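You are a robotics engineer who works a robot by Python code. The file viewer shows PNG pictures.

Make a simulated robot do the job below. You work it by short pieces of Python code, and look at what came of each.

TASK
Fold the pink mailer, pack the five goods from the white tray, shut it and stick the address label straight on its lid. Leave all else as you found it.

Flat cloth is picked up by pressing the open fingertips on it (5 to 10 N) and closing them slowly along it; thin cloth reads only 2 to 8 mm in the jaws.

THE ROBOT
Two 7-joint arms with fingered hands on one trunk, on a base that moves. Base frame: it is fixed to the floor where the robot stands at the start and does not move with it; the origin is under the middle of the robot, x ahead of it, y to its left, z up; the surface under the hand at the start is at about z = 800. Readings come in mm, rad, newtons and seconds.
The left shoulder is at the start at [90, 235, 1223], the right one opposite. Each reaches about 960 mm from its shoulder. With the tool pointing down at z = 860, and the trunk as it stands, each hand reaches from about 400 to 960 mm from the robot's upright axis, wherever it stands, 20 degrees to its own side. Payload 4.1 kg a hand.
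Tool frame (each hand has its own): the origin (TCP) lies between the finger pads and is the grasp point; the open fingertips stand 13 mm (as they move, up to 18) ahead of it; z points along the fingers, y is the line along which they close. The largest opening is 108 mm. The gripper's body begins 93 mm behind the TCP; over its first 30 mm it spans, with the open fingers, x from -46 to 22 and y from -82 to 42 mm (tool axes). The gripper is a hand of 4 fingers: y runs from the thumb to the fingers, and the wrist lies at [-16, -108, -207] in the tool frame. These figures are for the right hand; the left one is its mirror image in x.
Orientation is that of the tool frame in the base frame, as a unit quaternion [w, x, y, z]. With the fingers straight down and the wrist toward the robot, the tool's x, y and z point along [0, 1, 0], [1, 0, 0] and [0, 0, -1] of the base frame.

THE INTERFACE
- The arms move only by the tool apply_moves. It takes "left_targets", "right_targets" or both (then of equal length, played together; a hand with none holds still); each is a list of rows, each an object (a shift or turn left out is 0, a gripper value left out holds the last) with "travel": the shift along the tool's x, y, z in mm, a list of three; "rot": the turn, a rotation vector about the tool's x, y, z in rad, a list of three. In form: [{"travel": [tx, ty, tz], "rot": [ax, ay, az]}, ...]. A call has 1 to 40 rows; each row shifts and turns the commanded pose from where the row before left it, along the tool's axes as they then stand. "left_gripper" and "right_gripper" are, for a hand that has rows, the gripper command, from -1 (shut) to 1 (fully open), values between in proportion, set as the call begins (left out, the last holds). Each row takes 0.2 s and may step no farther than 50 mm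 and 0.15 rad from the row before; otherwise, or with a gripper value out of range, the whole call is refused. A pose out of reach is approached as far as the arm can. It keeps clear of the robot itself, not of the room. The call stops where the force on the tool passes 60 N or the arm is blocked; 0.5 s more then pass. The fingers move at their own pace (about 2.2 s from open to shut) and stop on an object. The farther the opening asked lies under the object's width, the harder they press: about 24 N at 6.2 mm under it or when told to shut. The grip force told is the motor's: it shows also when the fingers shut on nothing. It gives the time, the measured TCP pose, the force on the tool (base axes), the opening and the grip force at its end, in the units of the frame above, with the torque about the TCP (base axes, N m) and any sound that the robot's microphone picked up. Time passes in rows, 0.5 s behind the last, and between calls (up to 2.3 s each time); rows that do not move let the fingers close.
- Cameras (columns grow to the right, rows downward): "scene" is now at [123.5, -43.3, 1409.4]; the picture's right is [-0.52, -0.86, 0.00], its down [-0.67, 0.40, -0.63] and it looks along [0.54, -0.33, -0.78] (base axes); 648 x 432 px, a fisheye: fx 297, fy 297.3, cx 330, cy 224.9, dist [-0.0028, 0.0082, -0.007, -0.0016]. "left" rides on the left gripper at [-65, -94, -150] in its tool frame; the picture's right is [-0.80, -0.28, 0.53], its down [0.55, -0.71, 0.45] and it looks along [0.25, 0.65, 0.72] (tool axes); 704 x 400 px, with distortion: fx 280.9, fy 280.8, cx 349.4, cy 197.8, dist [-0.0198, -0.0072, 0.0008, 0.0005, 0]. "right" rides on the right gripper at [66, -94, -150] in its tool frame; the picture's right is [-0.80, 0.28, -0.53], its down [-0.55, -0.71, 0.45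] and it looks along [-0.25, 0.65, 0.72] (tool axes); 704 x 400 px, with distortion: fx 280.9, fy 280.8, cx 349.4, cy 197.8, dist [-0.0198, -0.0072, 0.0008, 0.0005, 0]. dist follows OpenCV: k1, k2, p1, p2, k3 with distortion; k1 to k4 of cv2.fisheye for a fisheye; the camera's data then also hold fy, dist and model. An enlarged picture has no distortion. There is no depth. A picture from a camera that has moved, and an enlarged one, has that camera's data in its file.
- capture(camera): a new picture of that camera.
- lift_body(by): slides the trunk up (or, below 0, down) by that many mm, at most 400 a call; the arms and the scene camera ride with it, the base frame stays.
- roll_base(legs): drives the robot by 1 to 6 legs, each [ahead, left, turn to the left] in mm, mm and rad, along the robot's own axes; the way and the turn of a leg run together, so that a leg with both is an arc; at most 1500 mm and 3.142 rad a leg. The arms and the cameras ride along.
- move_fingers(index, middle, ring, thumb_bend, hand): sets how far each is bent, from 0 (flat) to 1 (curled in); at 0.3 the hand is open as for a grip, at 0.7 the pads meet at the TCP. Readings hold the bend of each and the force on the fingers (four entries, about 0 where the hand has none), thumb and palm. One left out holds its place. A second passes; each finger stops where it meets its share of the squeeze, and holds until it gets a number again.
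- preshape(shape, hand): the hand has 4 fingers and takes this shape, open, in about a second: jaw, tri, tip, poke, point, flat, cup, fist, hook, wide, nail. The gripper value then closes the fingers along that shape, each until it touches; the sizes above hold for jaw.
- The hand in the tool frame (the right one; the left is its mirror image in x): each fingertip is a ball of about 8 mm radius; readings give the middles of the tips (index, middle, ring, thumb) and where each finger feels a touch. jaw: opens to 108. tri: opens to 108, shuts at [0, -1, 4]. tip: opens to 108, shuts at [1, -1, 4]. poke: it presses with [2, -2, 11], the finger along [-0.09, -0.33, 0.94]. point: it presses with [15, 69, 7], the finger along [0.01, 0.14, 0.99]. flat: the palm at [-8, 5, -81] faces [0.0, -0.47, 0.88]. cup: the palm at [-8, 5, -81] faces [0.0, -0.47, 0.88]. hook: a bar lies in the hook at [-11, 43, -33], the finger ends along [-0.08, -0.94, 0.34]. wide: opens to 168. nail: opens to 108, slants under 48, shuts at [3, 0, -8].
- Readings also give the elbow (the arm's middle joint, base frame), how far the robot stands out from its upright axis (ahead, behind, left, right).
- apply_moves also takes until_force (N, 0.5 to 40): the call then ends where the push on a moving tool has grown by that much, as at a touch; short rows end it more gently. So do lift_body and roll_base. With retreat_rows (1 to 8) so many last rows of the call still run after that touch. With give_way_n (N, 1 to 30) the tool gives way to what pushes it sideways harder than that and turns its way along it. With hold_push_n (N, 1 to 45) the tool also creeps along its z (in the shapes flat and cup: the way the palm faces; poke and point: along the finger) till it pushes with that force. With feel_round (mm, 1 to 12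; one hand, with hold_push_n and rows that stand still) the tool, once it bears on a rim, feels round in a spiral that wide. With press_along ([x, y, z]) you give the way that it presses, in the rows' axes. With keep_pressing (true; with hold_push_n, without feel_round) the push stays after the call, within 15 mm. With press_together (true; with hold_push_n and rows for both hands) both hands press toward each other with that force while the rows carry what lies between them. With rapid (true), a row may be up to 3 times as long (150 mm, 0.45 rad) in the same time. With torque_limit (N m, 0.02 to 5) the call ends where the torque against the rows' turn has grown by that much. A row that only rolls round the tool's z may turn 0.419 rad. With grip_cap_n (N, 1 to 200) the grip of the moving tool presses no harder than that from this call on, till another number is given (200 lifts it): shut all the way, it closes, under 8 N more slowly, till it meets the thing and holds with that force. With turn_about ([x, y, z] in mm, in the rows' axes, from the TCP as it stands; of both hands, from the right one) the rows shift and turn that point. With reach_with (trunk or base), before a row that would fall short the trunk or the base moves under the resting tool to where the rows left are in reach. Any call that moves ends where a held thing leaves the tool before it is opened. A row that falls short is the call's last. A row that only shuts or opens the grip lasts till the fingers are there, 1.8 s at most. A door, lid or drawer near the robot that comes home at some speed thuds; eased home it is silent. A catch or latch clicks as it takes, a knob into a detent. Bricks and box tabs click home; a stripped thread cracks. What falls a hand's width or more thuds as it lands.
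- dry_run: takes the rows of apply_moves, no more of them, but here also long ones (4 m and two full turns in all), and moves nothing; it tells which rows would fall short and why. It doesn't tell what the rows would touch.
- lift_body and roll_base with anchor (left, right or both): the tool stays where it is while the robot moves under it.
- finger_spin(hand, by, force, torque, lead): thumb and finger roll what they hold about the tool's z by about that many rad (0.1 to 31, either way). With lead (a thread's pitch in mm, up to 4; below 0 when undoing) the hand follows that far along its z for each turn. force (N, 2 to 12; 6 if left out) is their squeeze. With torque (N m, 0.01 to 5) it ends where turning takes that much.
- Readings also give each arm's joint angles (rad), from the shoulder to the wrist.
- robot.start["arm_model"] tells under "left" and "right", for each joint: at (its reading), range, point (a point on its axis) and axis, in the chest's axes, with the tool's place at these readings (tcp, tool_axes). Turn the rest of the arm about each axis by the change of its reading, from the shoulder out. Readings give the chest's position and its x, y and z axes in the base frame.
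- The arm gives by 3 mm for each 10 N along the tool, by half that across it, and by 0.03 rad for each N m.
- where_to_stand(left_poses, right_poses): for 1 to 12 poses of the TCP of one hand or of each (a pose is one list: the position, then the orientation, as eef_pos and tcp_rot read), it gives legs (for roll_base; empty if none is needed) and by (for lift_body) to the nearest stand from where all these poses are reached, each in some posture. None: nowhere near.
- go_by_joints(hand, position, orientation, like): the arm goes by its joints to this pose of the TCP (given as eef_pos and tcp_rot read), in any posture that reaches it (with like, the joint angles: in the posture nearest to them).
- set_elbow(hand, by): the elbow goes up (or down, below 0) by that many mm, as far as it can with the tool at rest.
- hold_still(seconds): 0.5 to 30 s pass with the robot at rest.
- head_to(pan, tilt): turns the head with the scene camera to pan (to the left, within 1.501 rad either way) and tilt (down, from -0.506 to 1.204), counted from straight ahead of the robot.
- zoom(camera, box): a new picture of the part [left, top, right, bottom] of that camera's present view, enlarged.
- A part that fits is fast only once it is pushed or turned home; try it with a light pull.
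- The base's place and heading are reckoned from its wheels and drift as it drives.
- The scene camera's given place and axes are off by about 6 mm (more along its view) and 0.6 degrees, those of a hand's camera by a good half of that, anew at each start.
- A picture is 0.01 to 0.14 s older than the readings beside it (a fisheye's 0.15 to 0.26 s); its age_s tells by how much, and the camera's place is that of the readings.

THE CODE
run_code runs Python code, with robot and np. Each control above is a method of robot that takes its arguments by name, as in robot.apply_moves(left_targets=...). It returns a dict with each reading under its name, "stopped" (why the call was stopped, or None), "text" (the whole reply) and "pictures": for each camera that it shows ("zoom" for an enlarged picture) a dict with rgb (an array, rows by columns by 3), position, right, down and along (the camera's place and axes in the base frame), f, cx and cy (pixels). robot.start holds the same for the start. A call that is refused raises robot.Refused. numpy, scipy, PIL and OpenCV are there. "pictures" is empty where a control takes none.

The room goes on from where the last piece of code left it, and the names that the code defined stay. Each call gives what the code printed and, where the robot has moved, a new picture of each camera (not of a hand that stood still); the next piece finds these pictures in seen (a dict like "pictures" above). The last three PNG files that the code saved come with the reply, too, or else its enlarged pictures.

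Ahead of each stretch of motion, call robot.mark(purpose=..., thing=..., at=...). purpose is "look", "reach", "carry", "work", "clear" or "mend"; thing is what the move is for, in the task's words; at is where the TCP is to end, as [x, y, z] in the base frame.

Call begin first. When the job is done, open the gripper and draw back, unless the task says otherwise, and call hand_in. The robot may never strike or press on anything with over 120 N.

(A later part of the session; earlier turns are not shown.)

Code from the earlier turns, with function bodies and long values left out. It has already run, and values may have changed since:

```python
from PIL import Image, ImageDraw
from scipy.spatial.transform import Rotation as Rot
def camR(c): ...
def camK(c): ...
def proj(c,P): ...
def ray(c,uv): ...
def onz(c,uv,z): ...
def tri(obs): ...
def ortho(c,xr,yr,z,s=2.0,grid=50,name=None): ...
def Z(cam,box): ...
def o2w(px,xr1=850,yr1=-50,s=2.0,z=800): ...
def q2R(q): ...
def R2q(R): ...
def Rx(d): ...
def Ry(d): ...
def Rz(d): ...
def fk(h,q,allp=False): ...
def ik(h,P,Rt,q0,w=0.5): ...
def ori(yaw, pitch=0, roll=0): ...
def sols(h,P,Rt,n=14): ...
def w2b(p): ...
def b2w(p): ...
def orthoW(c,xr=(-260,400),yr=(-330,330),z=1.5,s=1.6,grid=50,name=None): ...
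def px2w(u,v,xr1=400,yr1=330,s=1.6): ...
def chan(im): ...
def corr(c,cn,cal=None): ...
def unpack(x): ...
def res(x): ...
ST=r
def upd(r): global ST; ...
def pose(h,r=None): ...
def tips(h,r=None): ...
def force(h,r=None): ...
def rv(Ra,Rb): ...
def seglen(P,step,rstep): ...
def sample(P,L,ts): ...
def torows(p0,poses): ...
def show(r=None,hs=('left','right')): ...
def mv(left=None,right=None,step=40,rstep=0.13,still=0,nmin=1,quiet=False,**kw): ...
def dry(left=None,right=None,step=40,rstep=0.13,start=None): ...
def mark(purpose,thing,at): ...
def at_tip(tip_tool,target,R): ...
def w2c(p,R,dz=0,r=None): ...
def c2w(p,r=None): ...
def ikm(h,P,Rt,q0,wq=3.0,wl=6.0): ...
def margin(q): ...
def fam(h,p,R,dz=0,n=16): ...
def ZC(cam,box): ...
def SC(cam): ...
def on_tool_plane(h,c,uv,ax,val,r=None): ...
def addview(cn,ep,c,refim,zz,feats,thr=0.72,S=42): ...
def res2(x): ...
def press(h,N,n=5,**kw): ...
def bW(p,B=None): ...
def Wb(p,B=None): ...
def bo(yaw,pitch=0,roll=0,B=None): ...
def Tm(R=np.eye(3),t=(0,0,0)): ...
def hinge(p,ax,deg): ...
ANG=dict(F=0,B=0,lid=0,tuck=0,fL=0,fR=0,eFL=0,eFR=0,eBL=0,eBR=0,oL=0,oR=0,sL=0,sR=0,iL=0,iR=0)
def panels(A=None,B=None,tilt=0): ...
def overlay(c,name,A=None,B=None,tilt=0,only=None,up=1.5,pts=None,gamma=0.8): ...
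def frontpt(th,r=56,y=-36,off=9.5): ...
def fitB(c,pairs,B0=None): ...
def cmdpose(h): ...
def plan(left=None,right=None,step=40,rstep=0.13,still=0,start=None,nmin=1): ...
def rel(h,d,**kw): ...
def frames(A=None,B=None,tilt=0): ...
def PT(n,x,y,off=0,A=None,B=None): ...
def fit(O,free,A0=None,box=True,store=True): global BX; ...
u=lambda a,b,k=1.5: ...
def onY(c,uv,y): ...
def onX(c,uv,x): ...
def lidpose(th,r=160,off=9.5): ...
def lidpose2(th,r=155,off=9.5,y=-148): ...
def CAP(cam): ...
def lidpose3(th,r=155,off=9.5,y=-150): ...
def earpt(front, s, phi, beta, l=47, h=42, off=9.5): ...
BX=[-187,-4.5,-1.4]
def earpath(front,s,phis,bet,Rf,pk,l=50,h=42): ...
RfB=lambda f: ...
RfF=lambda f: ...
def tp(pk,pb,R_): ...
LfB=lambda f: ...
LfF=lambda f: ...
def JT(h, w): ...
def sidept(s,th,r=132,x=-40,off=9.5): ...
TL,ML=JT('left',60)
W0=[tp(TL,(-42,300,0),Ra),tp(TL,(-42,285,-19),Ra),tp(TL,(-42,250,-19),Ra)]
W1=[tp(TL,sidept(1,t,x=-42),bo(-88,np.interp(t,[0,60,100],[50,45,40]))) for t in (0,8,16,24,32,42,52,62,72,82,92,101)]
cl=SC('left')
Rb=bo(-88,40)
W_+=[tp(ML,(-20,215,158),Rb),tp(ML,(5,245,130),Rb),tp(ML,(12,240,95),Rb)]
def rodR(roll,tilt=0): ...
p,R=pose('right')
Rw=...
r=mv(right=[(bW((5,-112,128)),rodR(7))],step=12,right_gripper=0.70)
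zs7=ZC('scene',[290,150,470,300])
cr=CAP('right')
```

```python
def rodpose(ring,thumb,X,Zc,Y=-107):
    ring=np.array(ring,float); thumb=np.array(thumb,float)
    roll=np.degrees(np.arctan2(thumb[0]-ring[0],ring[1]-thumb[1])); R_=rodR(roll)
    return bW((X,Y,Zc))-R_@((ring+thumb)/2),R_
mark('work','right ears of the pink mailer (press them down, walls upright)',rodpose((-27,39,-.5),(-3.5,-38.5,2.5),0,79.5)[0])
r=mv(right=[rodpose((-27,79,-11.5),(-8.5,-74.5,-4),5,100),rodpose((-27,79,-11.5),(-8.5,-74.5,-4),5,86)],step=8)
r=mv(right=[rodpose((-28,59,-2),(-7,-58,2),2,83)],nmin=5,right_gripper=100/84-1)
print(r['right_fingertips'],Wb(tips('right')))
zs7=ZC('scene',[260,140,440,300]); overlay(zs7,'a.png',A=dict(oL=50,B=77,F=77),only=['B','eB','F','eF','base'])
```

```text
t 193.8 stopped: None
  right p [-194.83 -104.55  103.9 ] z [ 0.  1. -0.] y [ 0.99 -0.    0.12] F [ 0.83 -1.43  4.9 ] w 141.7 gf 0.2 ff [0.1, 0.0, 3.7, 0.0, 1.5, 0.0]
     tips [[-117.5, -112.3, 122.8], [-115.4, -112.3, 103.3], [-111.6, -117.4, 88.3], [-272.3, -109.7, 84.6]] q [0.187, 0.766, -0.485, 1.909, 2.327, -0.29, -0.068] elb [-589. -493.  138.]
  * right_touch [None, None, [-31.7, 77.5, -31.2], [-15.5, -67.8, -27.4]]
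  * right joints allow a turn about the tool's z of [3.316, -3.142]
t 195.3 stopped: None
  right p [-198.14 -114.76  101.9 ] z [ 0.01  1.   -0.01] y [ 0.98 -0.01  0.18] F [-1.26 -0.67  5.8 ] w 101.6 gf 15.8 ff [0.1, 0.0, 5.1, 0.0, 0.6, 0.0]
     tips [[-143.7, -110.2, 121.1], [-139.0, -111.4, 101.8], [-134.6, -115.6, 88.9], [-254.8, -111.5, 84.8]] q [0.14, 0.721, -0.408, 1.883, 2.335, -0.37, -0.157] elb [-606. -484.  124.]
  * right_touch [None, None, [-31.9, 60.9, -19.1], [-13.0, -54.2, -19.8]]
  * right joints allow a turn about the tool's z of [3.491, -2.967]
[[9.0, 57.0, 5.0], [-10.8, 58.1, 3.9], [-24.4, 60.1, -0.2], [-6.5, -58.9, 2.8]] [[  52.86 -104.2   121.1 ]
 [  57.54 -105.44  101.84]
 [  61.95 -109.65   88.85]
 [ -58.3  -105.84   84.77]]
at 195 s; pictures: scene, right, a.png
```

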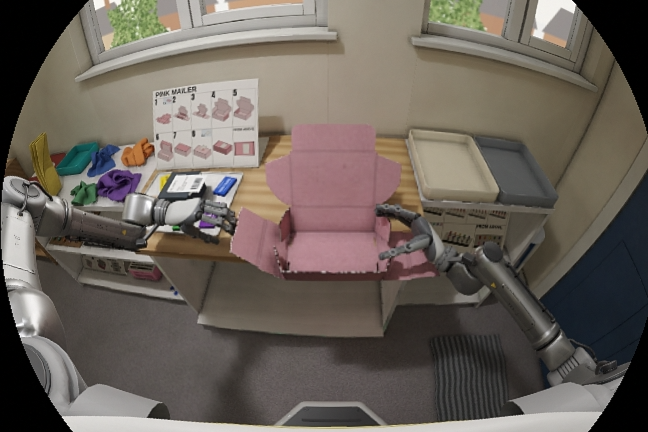

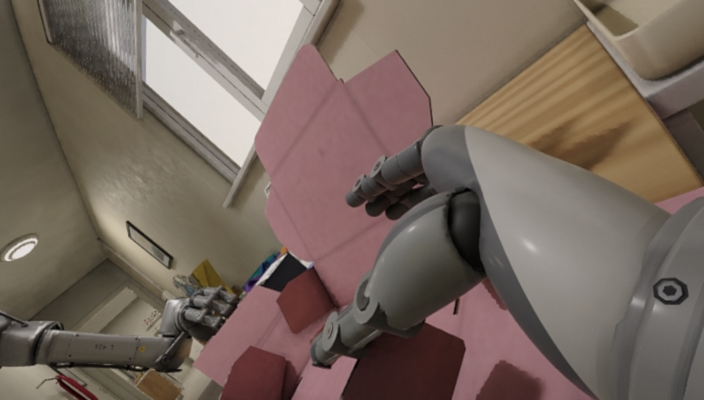

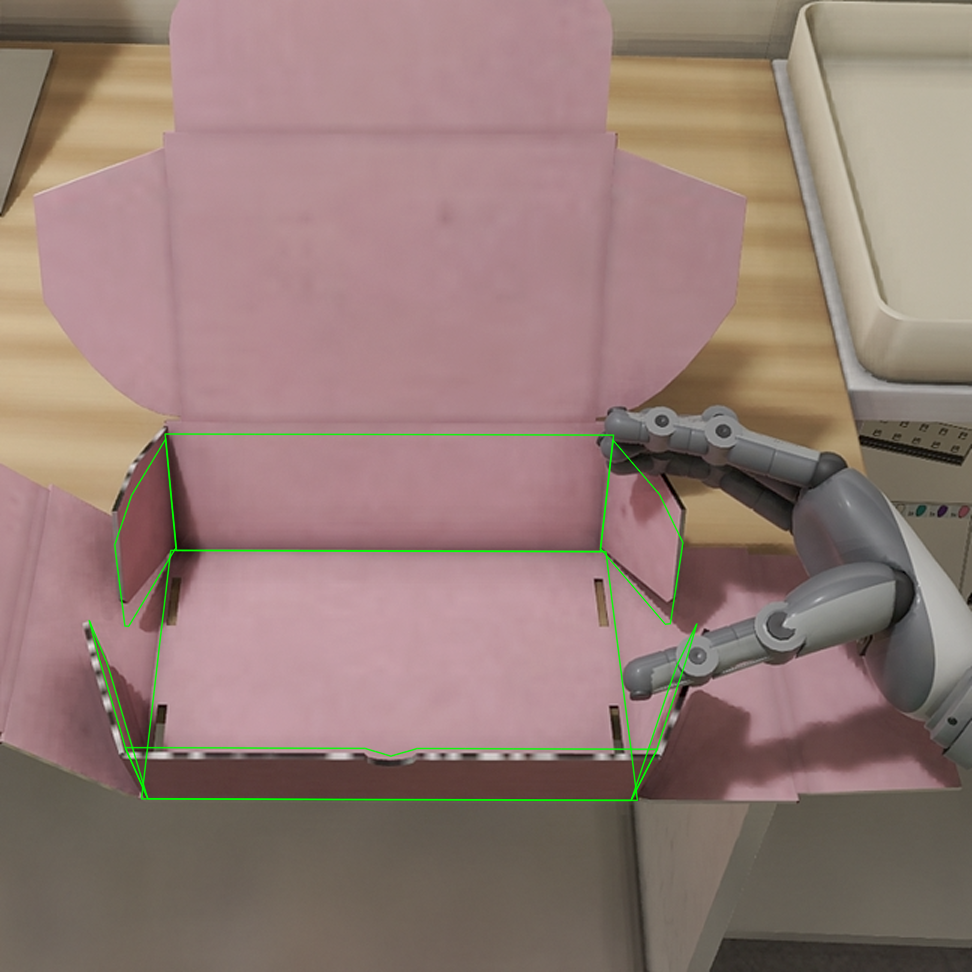

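```python
r=mv(right=[rodpose((-27,39,-.5),(-3.5,-38.5,2.5),-1,80.5)],nmin=5,right_gripper=62/84-1,still=2)
print(r['right_fingertips'],Wb(tips('right')))
zs7=ZC('scene',[260,130,440,300]); cr=CAP('right'); overlay(zs7,'a.png',A=dict(oL=50,B=86,F=86,lid=0),only=['B','eB','F','eF','base','lid'])
overlay(cr,'b.png',A=dict(oL=50,B=86,F=86,lid=0))
```

```text
t 197.4 stopped: stopped in row 7 (right hand): the held thing left the tool; the commanded pose is now the measured one
  right p [-202.35 -115.34   97.5 ] z [-0.  1. -0.] y [0.96 0.   0.29] F [ 1.35 -1.07  7.9 ] w 65.5 gf 0.1 ff [0.1, 0.1, 2.2, 0.1, 4.2, 0.0]
     tips [[-168.5, -110.6, 116.6], [-163.6, -110.6, 99.6], [-158.6, -114.5, 82.7], [-242.7, -112.3, 80.7]] q [0.105, 0.625, -0.312, 1.834, 2.325, -0.508, -0.283] elb [-611. -455.  102.]
  * left_mean force [-0.72, 0.12, -0.46]
  * right_mean force [0.1, -1.17, 4.95]
  * right_touch [None, None, [-34.6, 47.0, -17.0], [-9.9, -52.9, -32.6]]
  * right joints allow a turn about the tool's z of [3.491, -2.793]
  * stopped in row 7 (right hand) the held thing left the tool; the commanded pose is now the measured one
[[8.6, 37.9, 4.6], [-9.1, 37.7, 4.6], [-26.8, 37.6, 0.8], [-4.4, -43.5, 3.2]] [[  28.   -104.66  116.64]
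 [  32.91 -104.7    99.63]
 [  37.94 -108.54   82.67]
 [ -46.19 -106.62   80.74]]
at 198 s; pictures: scene, right, a.png, b.png
```

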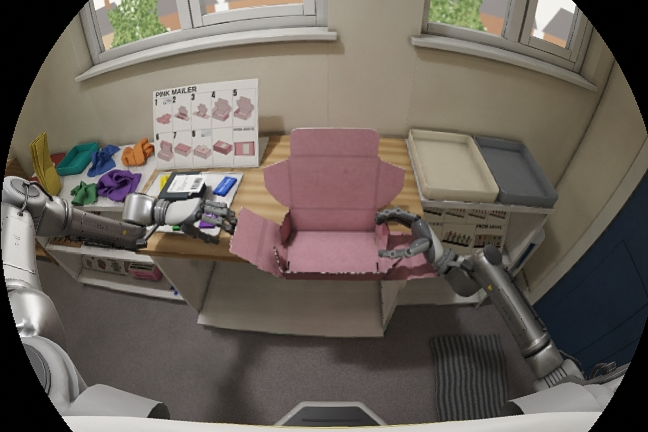

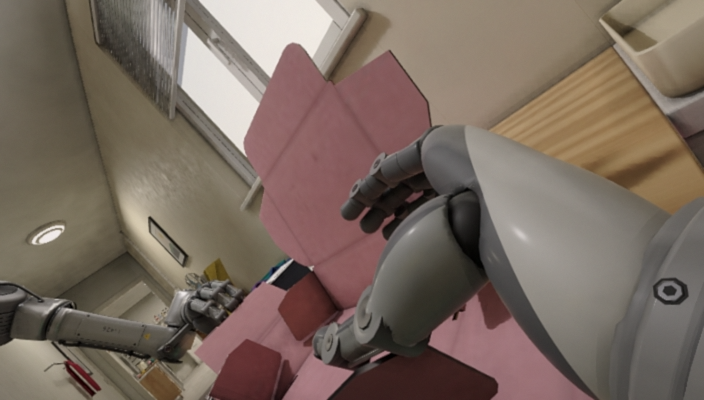

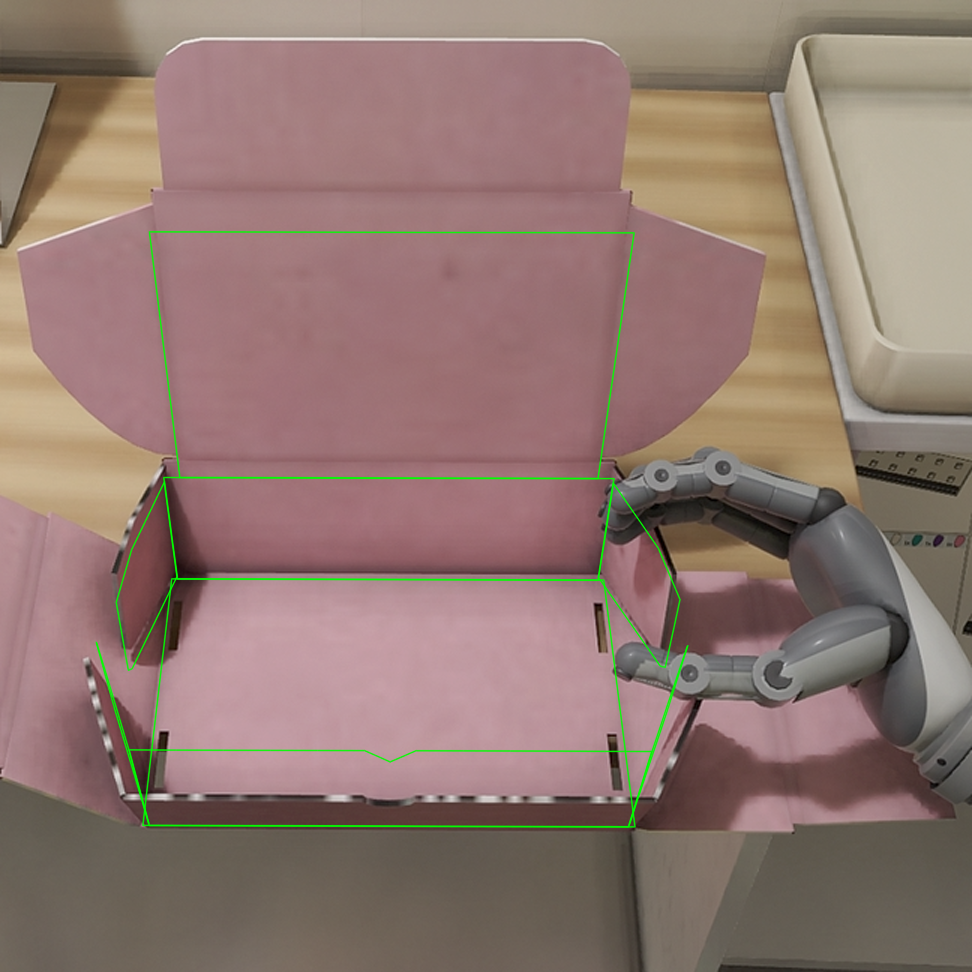

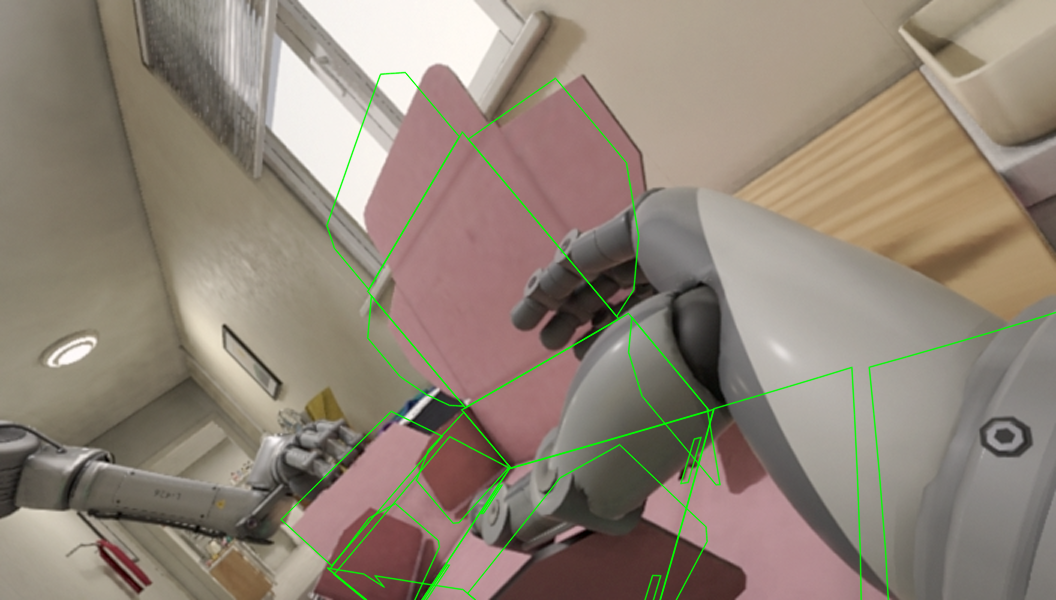

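```python
O=[(zs7,'base',(39,109.3),u(176,626)),(zs7,'base',(-39,109.3),u(161,760)),(zs7,'base',(-39,-109.3),u(615,762)),(zs7,'base',(39,-109.3),u(601,628)),(zs7,'oR',(-75,-188.5),u(793,832)),
 (zs7,'B',(148,108),u(170,459)),(zs7,'B',(148,-108),u(608,460)),(zs7,'lid',(291.5,104),u(152,189)),(zs7,'lid',(291.5,-104),u(632,191)),(zs7,'F',(-147,112),u(122,798)),(zs7,'F',(-147,-112),u(657,800)),
 (zs7,'eFL',(-130,182),u(86,660)),(zs7,'eBL',(130,182),u(114,573)),(zs7,'eBR',(79,-181),u(664,645)),(cr,'eFR',(-130,-182),(497,383)),(cr,'eFR',(-142,-158),(427,347)),(cr,'tuck',(358,-84),(298,45))]
fit(O,['B','lid','F','eFL','eBL','eBR','eFR'],dict(B=79,lid=0,F=71,eFL=70,eBL=70,eBR=70,eFR=62))
p,R=pose('right'); print('touch',[Wb(p+R@np.array(t)) for t in ST['right_touch'] if t is not None])
for n,pts in (('eFR',[(-145,-112),(-142,-158),(-130,-182)]),('eBR',[(145,-112),(142,-158),(130,-182)])):
    print(n,[Wb(PT(n,*q)).round(0) for q in pts])
z9=ZC('scene',[360,215,430,285]); overlay(z9,'a.png',only=['eF','eB','F','B'])
```

```text
{'B': 75.6, 'lid': -0.8, 'F': 75.6, 'eFL': 65.0, 'eBL': 72.2, 'eBR': 71.1, 'eFR': 21.7} box [-196.2   -9.3    1.2] res [ 5.1  4.9  4.8  1.2  7.5  4.3  1.9  3.6  5.2  9.4 12.1  0.3  0.3  0.2 13.6 21.2  2.8]
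touch [array([  46.23, -124.  ,   77.98]), array([ -56.82, -137.74,   72.9 ])]
eFR [array([ -92., -112.,   69.]), array([ -75., -155.,   71.]), array([ -63., -177.,   61.])]
eBR [array([  92., -112.,   69.]), array([  49., -127.,   77.]), array([  24., -135.,   71.])]
at 198 s; pictures: a.png
```

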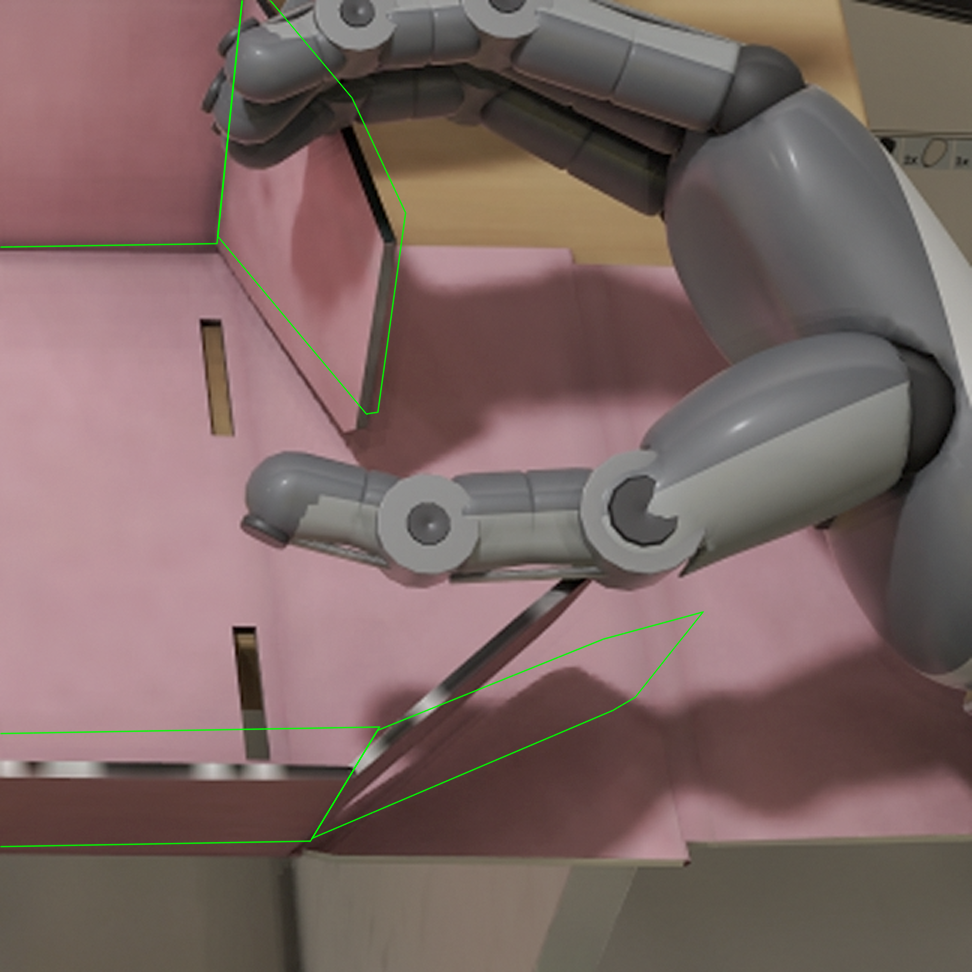

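```python
BX=[-196.3,-5.8,-0.2]
O=[o for o in O if o[1]!='eFR']
fit(O+[(z9,'F',(-147,-112),u(357,770)),(z9,'oR',(-75,-188.5),u(688,862)),(z9,'eBR',(130,-182),u(391,240)),(z9,'eBR',(79,-181),u(363,428))],['B','lid','F','eFL','eBL','eBR'],dict(B=79,lid=0,F=71,eFL=70,eBL=70,eBR=70))
for a in (40,50,60):
    print(a,[Wb(PT('eFR',*q,A=dict(eFR=a))).round(0) for q in [(-145,-112),(-142,-158),(-130,-182)]], proj(z9,w2b(PT('eFR',-142,-158,A=dict(eFR=a))))*1.5)
ANG['eFR']=50
overlay(z9,'a.png',only=['eF','eB','F','B']); overlay(cr,'b.png',only=['eF','eB','F','B'],gamma=0.6)
```

```text
{'B': 76.7, 'lid': -2.4, 'F': 68.8, 'eFL': 69.0, 'eBL': 74.1, 'eBR': 70.2} box [-195.8   -6.3   -0.2] res [2.2 1.  0.7 2.  2.3 2.9 2.7 4.2 4.1 1.7 0.9 1.5 1.2 3.7 2.6 2.6 1.3 2.1 0.5]
40 [array([-100., -112.,   67.]), array([ -71., -147.,   75.]), array([ -53., -166.,   69.])] [[537.64 626.11]]
50 [array([-100., -112.,   67.]), array([ -66., -142.,   77.]), array([ -45., -157.,   72.])] [[503.3  594.56]]
60 [array([-100., -112.,   67.]), array([ -62., -135.,   78.]), array([ -38., -147.,   75.])] [[464.53 569.05]]
at 198 s; pictures: a.png, b.png
```

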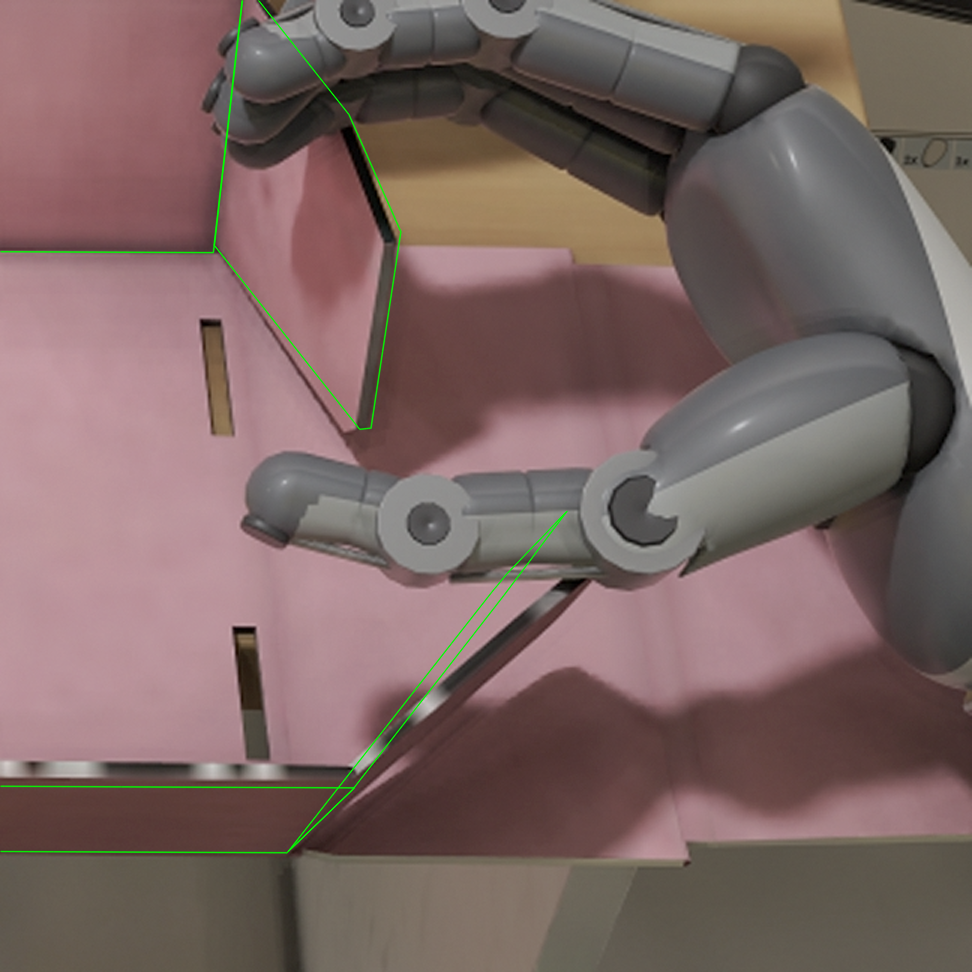

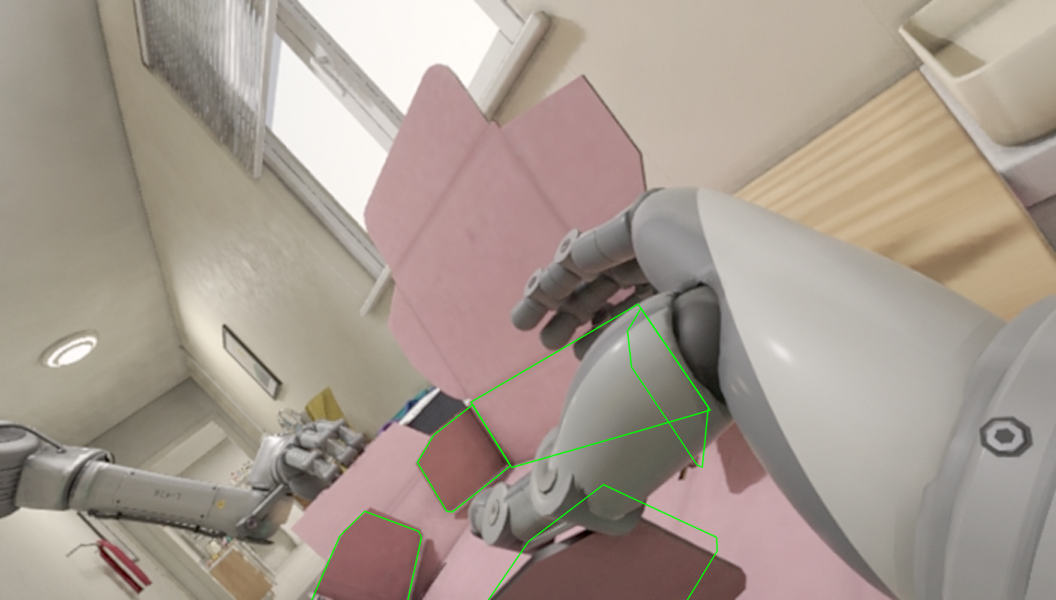

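```python
RING=np.array([-27,38,0.5])
p,R=cmdpose('right'); rt=pose('right')[0]+pose('right')[1]@RING; print(Wb(rt))
R_=rodR(5)
mark('mend','front wall of the pink mailer (hold it upright with the thumb)',rt+[-8,8,-7]-rodR(17)@RING)
r=mv(right=[(rt+[0,0,-1.5]-R_@RING,R_)],step=5,rstep=0.06)
r=upd(robot.move_fingers(thumb_bend=0.0,hand='right')); show(r,['right']); print(r['right_fingertips'],r['right_bend'],Wb(tips('right')))
z9=ZC('scene',[340,195,440,295]); overlay(z9,'a.png',only=['eF','eB','F','B'],A=dict(eFR=62))
```

```text
[  38.13 -108.3    82.6 ]
t 199.7 stopped: None
  right p [-199.09 -114.72  103.9 ] z [0.01 1.   0.  ] y [ 1.   -0.01  0.09] F [-0.59  0.25  3.6 ] w 61.5 gf 0.0 ff [0.0, 0.0, 3.5, 0.0, 0.1, 0.0]
     tips [[-162.1, -110.4, 116.1], [-160.7, -110.4, 98.4], [-157.8, -114.9, 81.3], [-237.7, -111.2, 96.6]] q [0.176, 0.796, -0.482, 1.925, 2.332, -0.283, -0.035] elb [-592. -500.  143.]
  * right_touch [None, None, [-36.4, 47.7, -17.6], None]
  * right joints allow a turn about the tool's z of [3.316, -3.142]
t 200.6 stopped: None
  right p [-199.12 -114.62  103.9 ] z [0.01 1.   0.  ] y [ 1.   -0.01  0.09] F [-0.15 -0.56  3.7 ] w 104.0 gf 1.3 ff [0.0, 0.0, 3.6, 0.0, 0.0, 0.0]
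     tips [[-162.2, -110.3, 116.1], [-160.7, -110.3, 98.4], [-157.8, -114.8, 81.3], [-277.8, -120.6, 86.7]] q [0.176, 0.796, -0.482, 1.925, 2.33, -0.281, -0.033] elb [-592. -500.  143.]
  * left_mean force [0.15, -0.13, 0.07]
  * right_mean force [-1.17, -0.36, 3.48]
  * right_touch [None, None, [-34.9, 49.2, -16.9], None]
[[8.6, 37.9, 4.6], [-9.1, 37.7, 4.6], [-26.4, 39.0, 0.1], [-9.7, -79.9, -6.6]] [0.47, 0.47, 0.47, 0.07] [[  34.13 -103.89  116.06]
 [  35.6  -103.87   98.42]
 [  38.52 -108.35   81.31]
 [ -81.45 -114.6    86.67]]
at 201 s; pictures: scene, right, a.png
```

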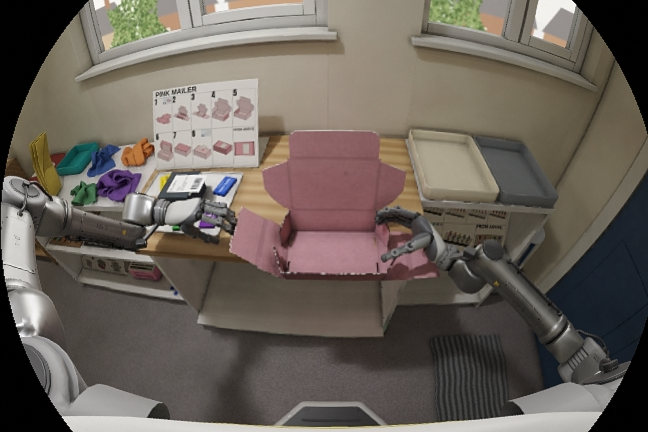

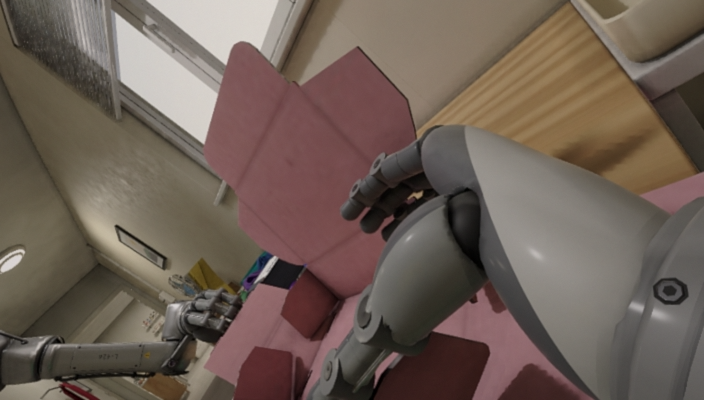

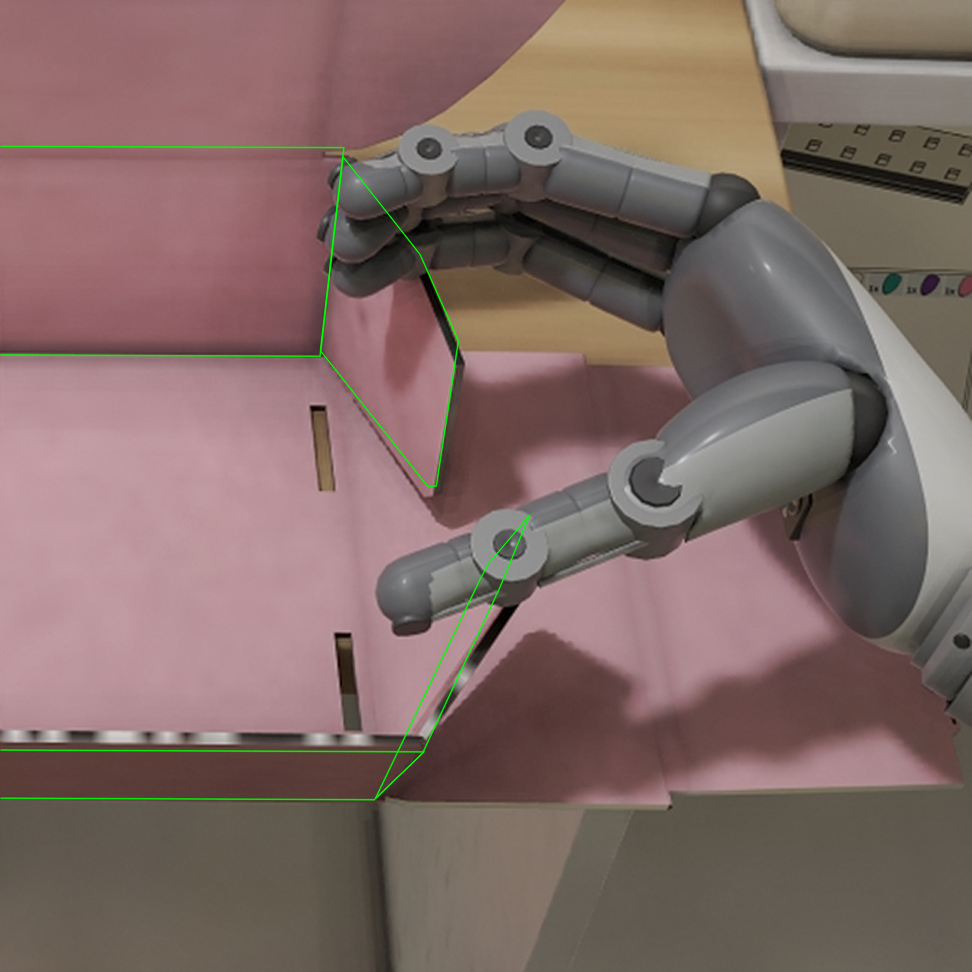

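```python
print(ANG,BX)
c=ZC('scene',[200,130,460,330])
cr=CAP('right'); cl=CAP('left')
from PIL import Image
Image.fromarray(c['rgb']).save('s.png'); Image.fromarray(cr['rgb']).resize((1056,600)).save('r.png'); Image.fromarray(cl['rgb']).resize((1056,600)).save('l.png')
```

```text
{'F': 68.81574990758185, 'B': 76.65072533581368, 'lid': -2.374615859621448, 'tuck': 0, 'fL': 0, 'fR': -0.22231319883170775, 'eFL': 68.96719940370212, 'eFR': 50, 'eBL': 74.13455256528411, 'eBR': 70.21654138082098, 'oL': 0, 'oR': 0, 'sL': 0, 'sR': 0, 'iL': 0, 'iR': 0} [-195.8426875330269, -6.307981522207676, -0.24860662444843704]
at 201 s; pictures: s.png, r.png, l.png
```

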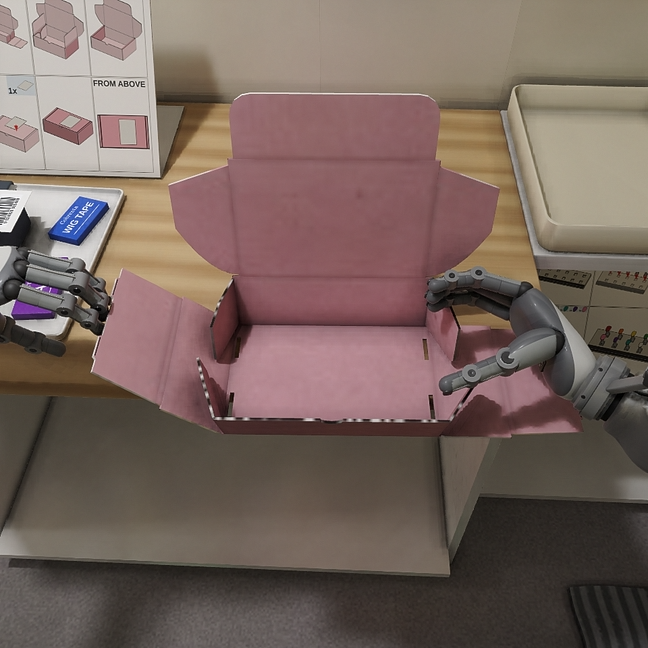

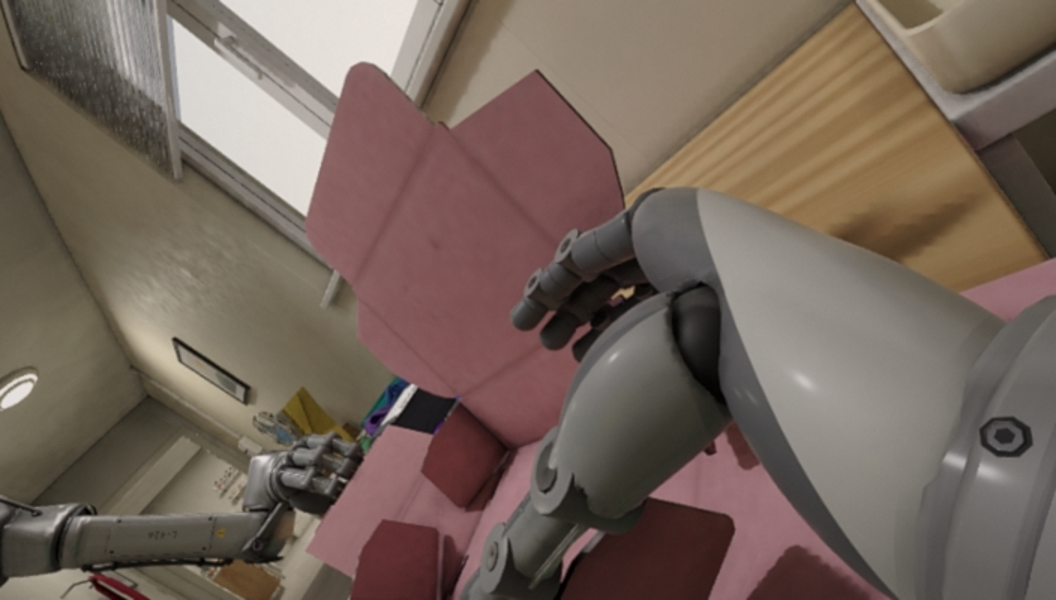

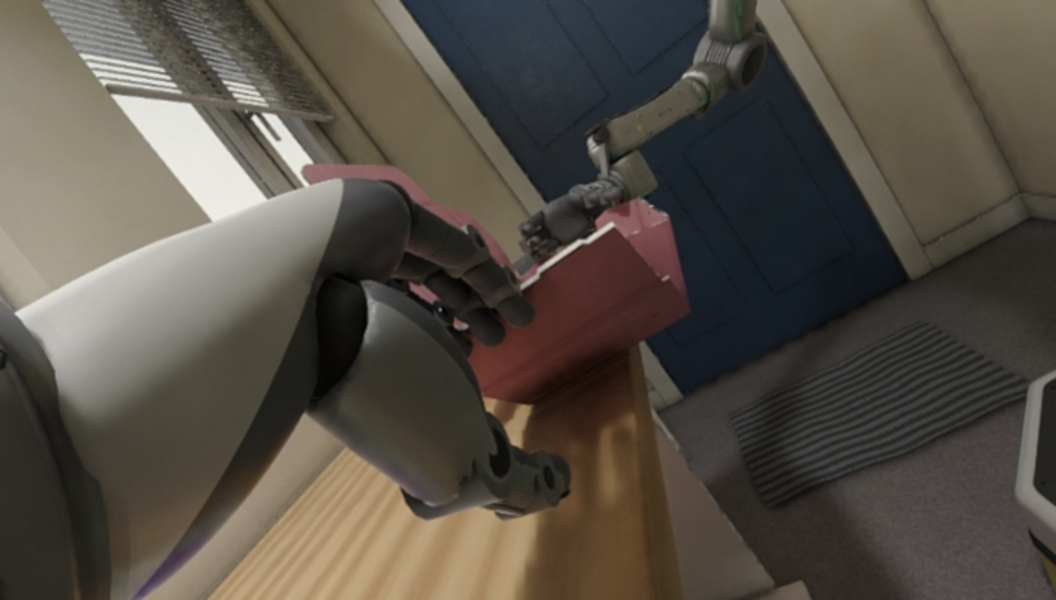

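```python
RA=rodR(0,25)
wp=[(bW((-3,-135,112)),rodR(5)),(bW((-5,-185,95)),rodR(2,12)),(bW((-6,-165,44)),RA)]
r=dry(right=wp+[(bW((-6,-80,36)),RA)])
```

```text
7 rows: every row is in reach
right fingertips at the last pose, as now bent (base frame): [[288.0, -448.0, 843.0], [286.0, -456.0, 826.0], [284.0, -466.0, 812.0], [171.0, -432.0, 831.0]]
at 201 s; pictures: scene
```

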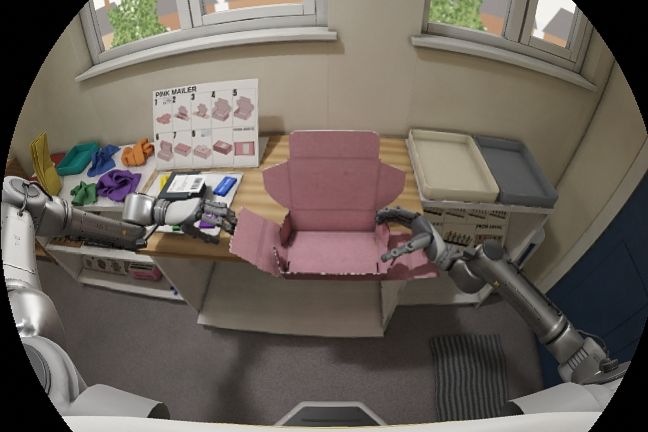

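```python
mark('reach','front and back walls of the mailer',bW((-6,-165,44)))
r=mv(right=wp,step=28,right_gripper=1.0,still=2)
print(np.array(r['right_fingertips']), r.get('right_finger bends'), [k for k in r if 'right' in k])
print(np.array([Wb(t) for t in tips('right')]).round(1))
c=ZC('scene',[200,130,460,330]); overlay(c,'s.png',only=['base','F','B','e','lid'])
cr=CAP('right'); overlay(cr,'r.png',only=['base','F','B','e','lid'])
```

```text
t 202.5 stopped: None
  right p [-200.93 -171.43   43.  ] z [-0.    0.91 -0.42] y [ 1.   -0.   -0.01] F [ 0.69 -0.22  1.4 ] w 165.8 gf 0.2 ff [0.0, 0.0, 0.0, 0.0, 0.0, 0.0]
     tips [[-110.9, -185.1, 59.2], [-108.1, -192.6, 42.0], [-108.9, -204.7, 26.2], [-290.7, -190.2, 41.2]] q [0.656, 1.215, -1.218, 2.014, 2.283, 0.129, 0.147] elb [-507. -573.  313.]
  * left_mean force [-0.08, 0.26, -0.06]
  * right_mean force [-0.14, -0.01, -0.92]
  * right joints allow a turn about the tool's z of [3.142, -3.316]
[[  9.5  90.  -19.2]
 [ -9.2  92.9 -18.8]
 [-28.6  92.2 -23.2]
 [-10.  -89.7 -16.3]] None ['right_eef_pos', 'right_tcp_rot', 'right_contact_force', 'right_mean force', 'right_torque', 'right_gripper_width', 'right_gripper_force', 'right_shape', 'right_bend', 'right_finger forces', 'right_fingertips', 'right_joint angles', 'right_elbow', "right joints allow a turn about the tool's z of"]
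[[  85.7 -178.4   59.2]
 [  88.6 -185.9   42. ]
 [  87.8 -198.    26.2]
 [ -94.  -184.3   41.2]]
at 202 s; pictures: scene, right, s.png, r.png
```

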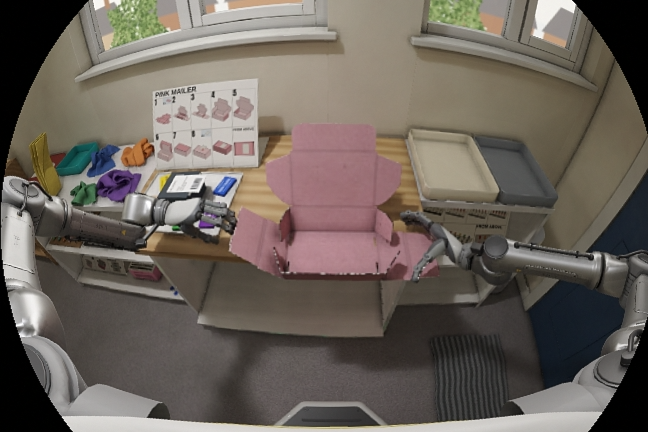

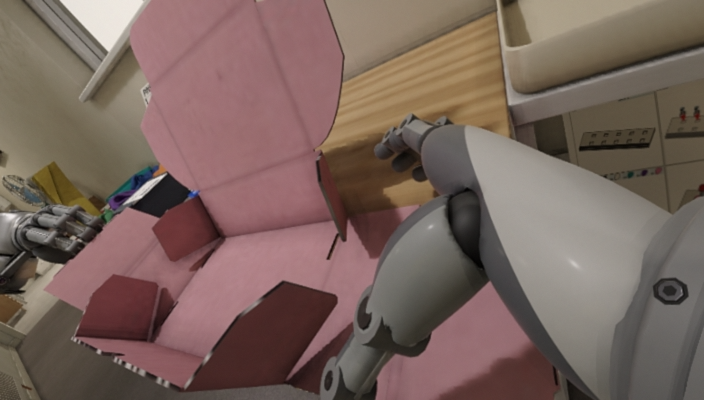

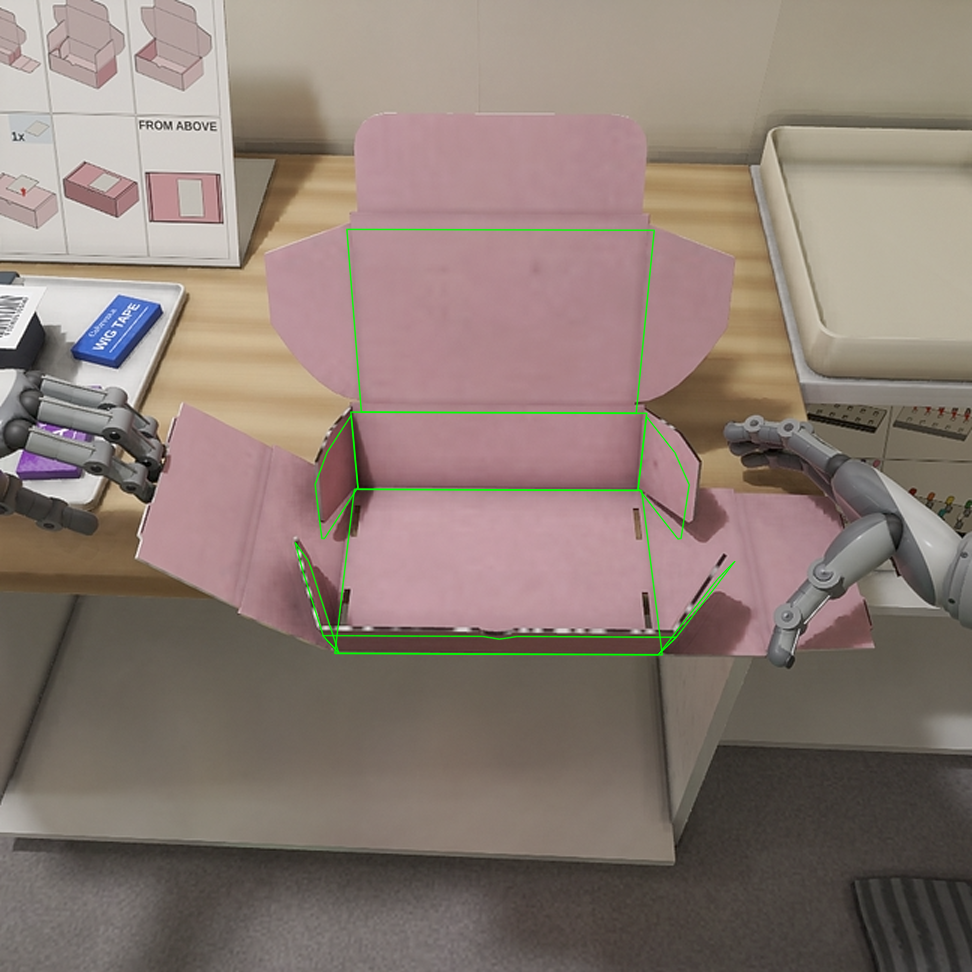

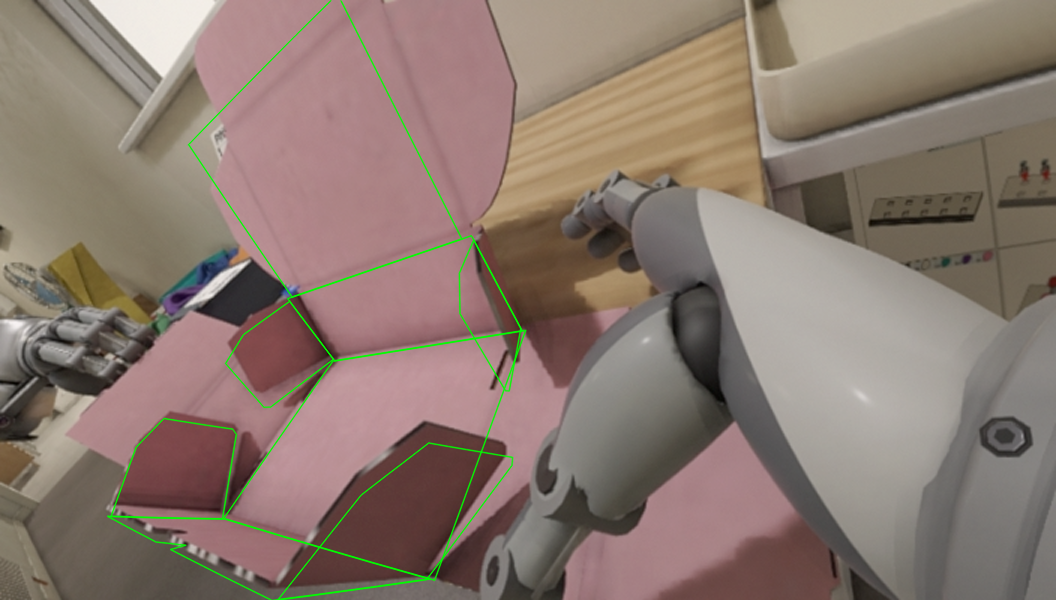

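```python
print(ST['right_bend'], ST['left_bend'])
fit([(c,'B',PT['B_R'] if 'B_R' in PT else (0,0),u(0,0))],['B']) if False else None
print(PT)
P=panels(); 
for n in ('F','B','eFR','eBR','eFL','eBL'): print(n,np.array([Wb(p) for p in P[n]]).round(0).tolist())
```

```text
[0.12, 0.14, 0.11, 0.0] [0.47, 0.48, 0.47, 0.46]
<function PT at 0x7f14197e44a0>
F [[-75.0, -112.0, 1.0], [-101.0, -112.0, 69.0], [-101.0, -11.0, 69.0], [-97.0, -0.0, 59.0], [-101.0, 11.0, 69.0], [-101.0, 112.0, 69.0], [-75.0, 112.0, 1.0]]
B [[75.0, -112.0, 1.0], [91.0, -112.0, 73.0], [91.0, 112.0, 73.0], [74.0, 112.0, 1.0]]
eFR [[-75.0, -112.0, 3.0], [-28.0, -154.0, 21.0], [-26.0, -157.0, 26.0], [-45.0, -157.0, 72.0], [-66.0, -142.0, 77.0], [-100.0, -112.0, 67.0]]
eBR [[75.0, -112.0, 3.0], [15.0, -134.0, 17.0], [12.0, -136.0, 22.0], [23.0, -136.0, 70.0], [48.0, -128.0, 77.0], [91.0, -112.0, 70.0]]
eFL [[-75.0, 112.0, 3.0], [-18.0, 136.0, 25.0], [-16.0, 137.0, 30.0], [-34.0, 137.0, 76.0], [-59.0, 129.0, 79.0], [-100.0, 112.0, 67.0]]
eBL [[75.0, 112.0, 3.0], [13.0, 130.0, 18.0], [10.0, 131.0, 22.0], [22.0, 131.0, 71.0], [47.0, 125.0, 77.0], [91.0, 112.0, 70.0]]
at 202 s; pictures: none, as the robot has not moved
```

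```python
r=upd(robot.move_fingers(index=0,middle=0,ring=0,hand='right')); show(r,['right'])
print(np.array(r['right_fingertips']), r['right_bend'])
print(np.array([Wb(t) for t in tips('right')]).round(1))
O=[(c,'B',(148,-112),u(645,404)),(c,'B',(148,112),u(351,404)),(c,'F',(-147.5,112),u(320,627)),(c,'F',(-147.5,-112),u(675,632)),
   (cr,'F',(-147.5,-112),u(281,583)),(cr,'F',(-147.5,112),u(113,509)),(cr,'B',(148,-112),u(478,230)),(cr,'F',(-74.5,-112),u(430,578)),(cr,'B',(74.5,-112),u(521,331)),(c,'F',(-74.5,-112),u(661,654)),(c,'F',(-74.5,112),u(337,652))]
fit(O,['F','B'])
```

```text
t 203.7 stopped: None
  right p [-201.41 -171.56   43.4 ] z [-0.    0.91 -0.42] y [ 1.   -0.   -0.01] F [0.89 0.15 0.5 ] w 179.7 gf 0.1 ff [0.0, 0.0, 0.0, 0.1, 0.0, 0.1]
     tips [[-98.3, -190.1, 64.2], [-107.6, -185.2, 36.4], [-105.6, -201.7, 19.7], [-291.2, -190.4, 41.6]] q [0.658, 1.215, -1.218, 2.016, 2.285, 0.129, 0.147] elb [-507. -573.  313.]
  * left_mean force [-0.05, -0.01, 0.18]
  * right_mean force [0.27, -0.03, 0.18]
[[ 11.7 103.  -25.5]
 [-11.5  93.9  -9.5]
 [-33.6  96.  -17.5]
 [-10.  -89.7 -16.3]] [0.01, 0.13, 0.08, 0.0]
[[  98.3 -183.3   64.2]
 [  89.  -178.5   36.4]
 [  91.1 -195.    19.7]
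 [ -94.5 -184.5   41.6]]
{'F': 71.6, 'B': 68.1} box [-195.5   -6.2   -0.3] res [1.5 0.9 1.7 1.3 2.1 2.1 1.1 0.6 0.4 2.7 1.1]
at 204 s; pictures: scene, right
```

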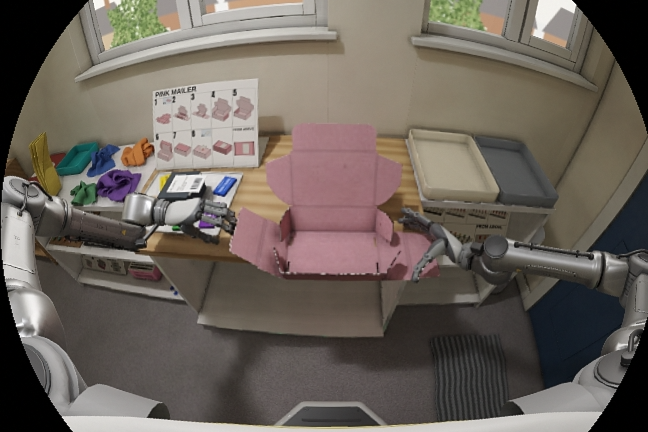

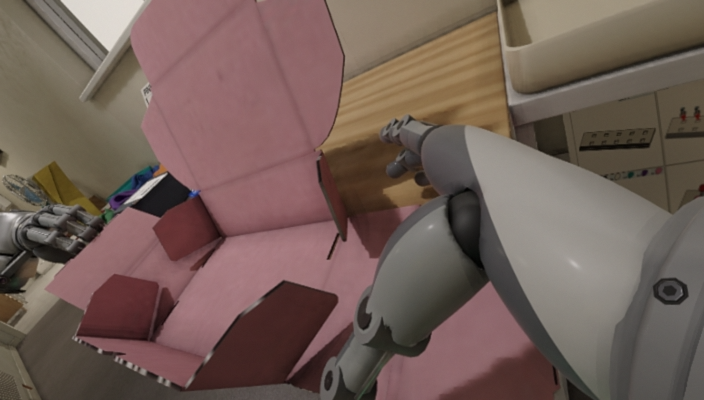

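```python
r=robot.capture(camera='right'); print(r['time'],np.array(r['right_fingertips']), r['right_bend'], r['right_finger forces'])
```

```text
Traceback (most recent call last):
  File "code86", line 2, in <module>
    r=robot.capture(camera='right'); print(r['time'],np.array(r['right_fingertips']), r['right_bend'], r['right_finger forces'])
                                           ~^^^^^^^^
KeyError: 'time'
at 204 s; pictures: none, as the robot has not moved
```

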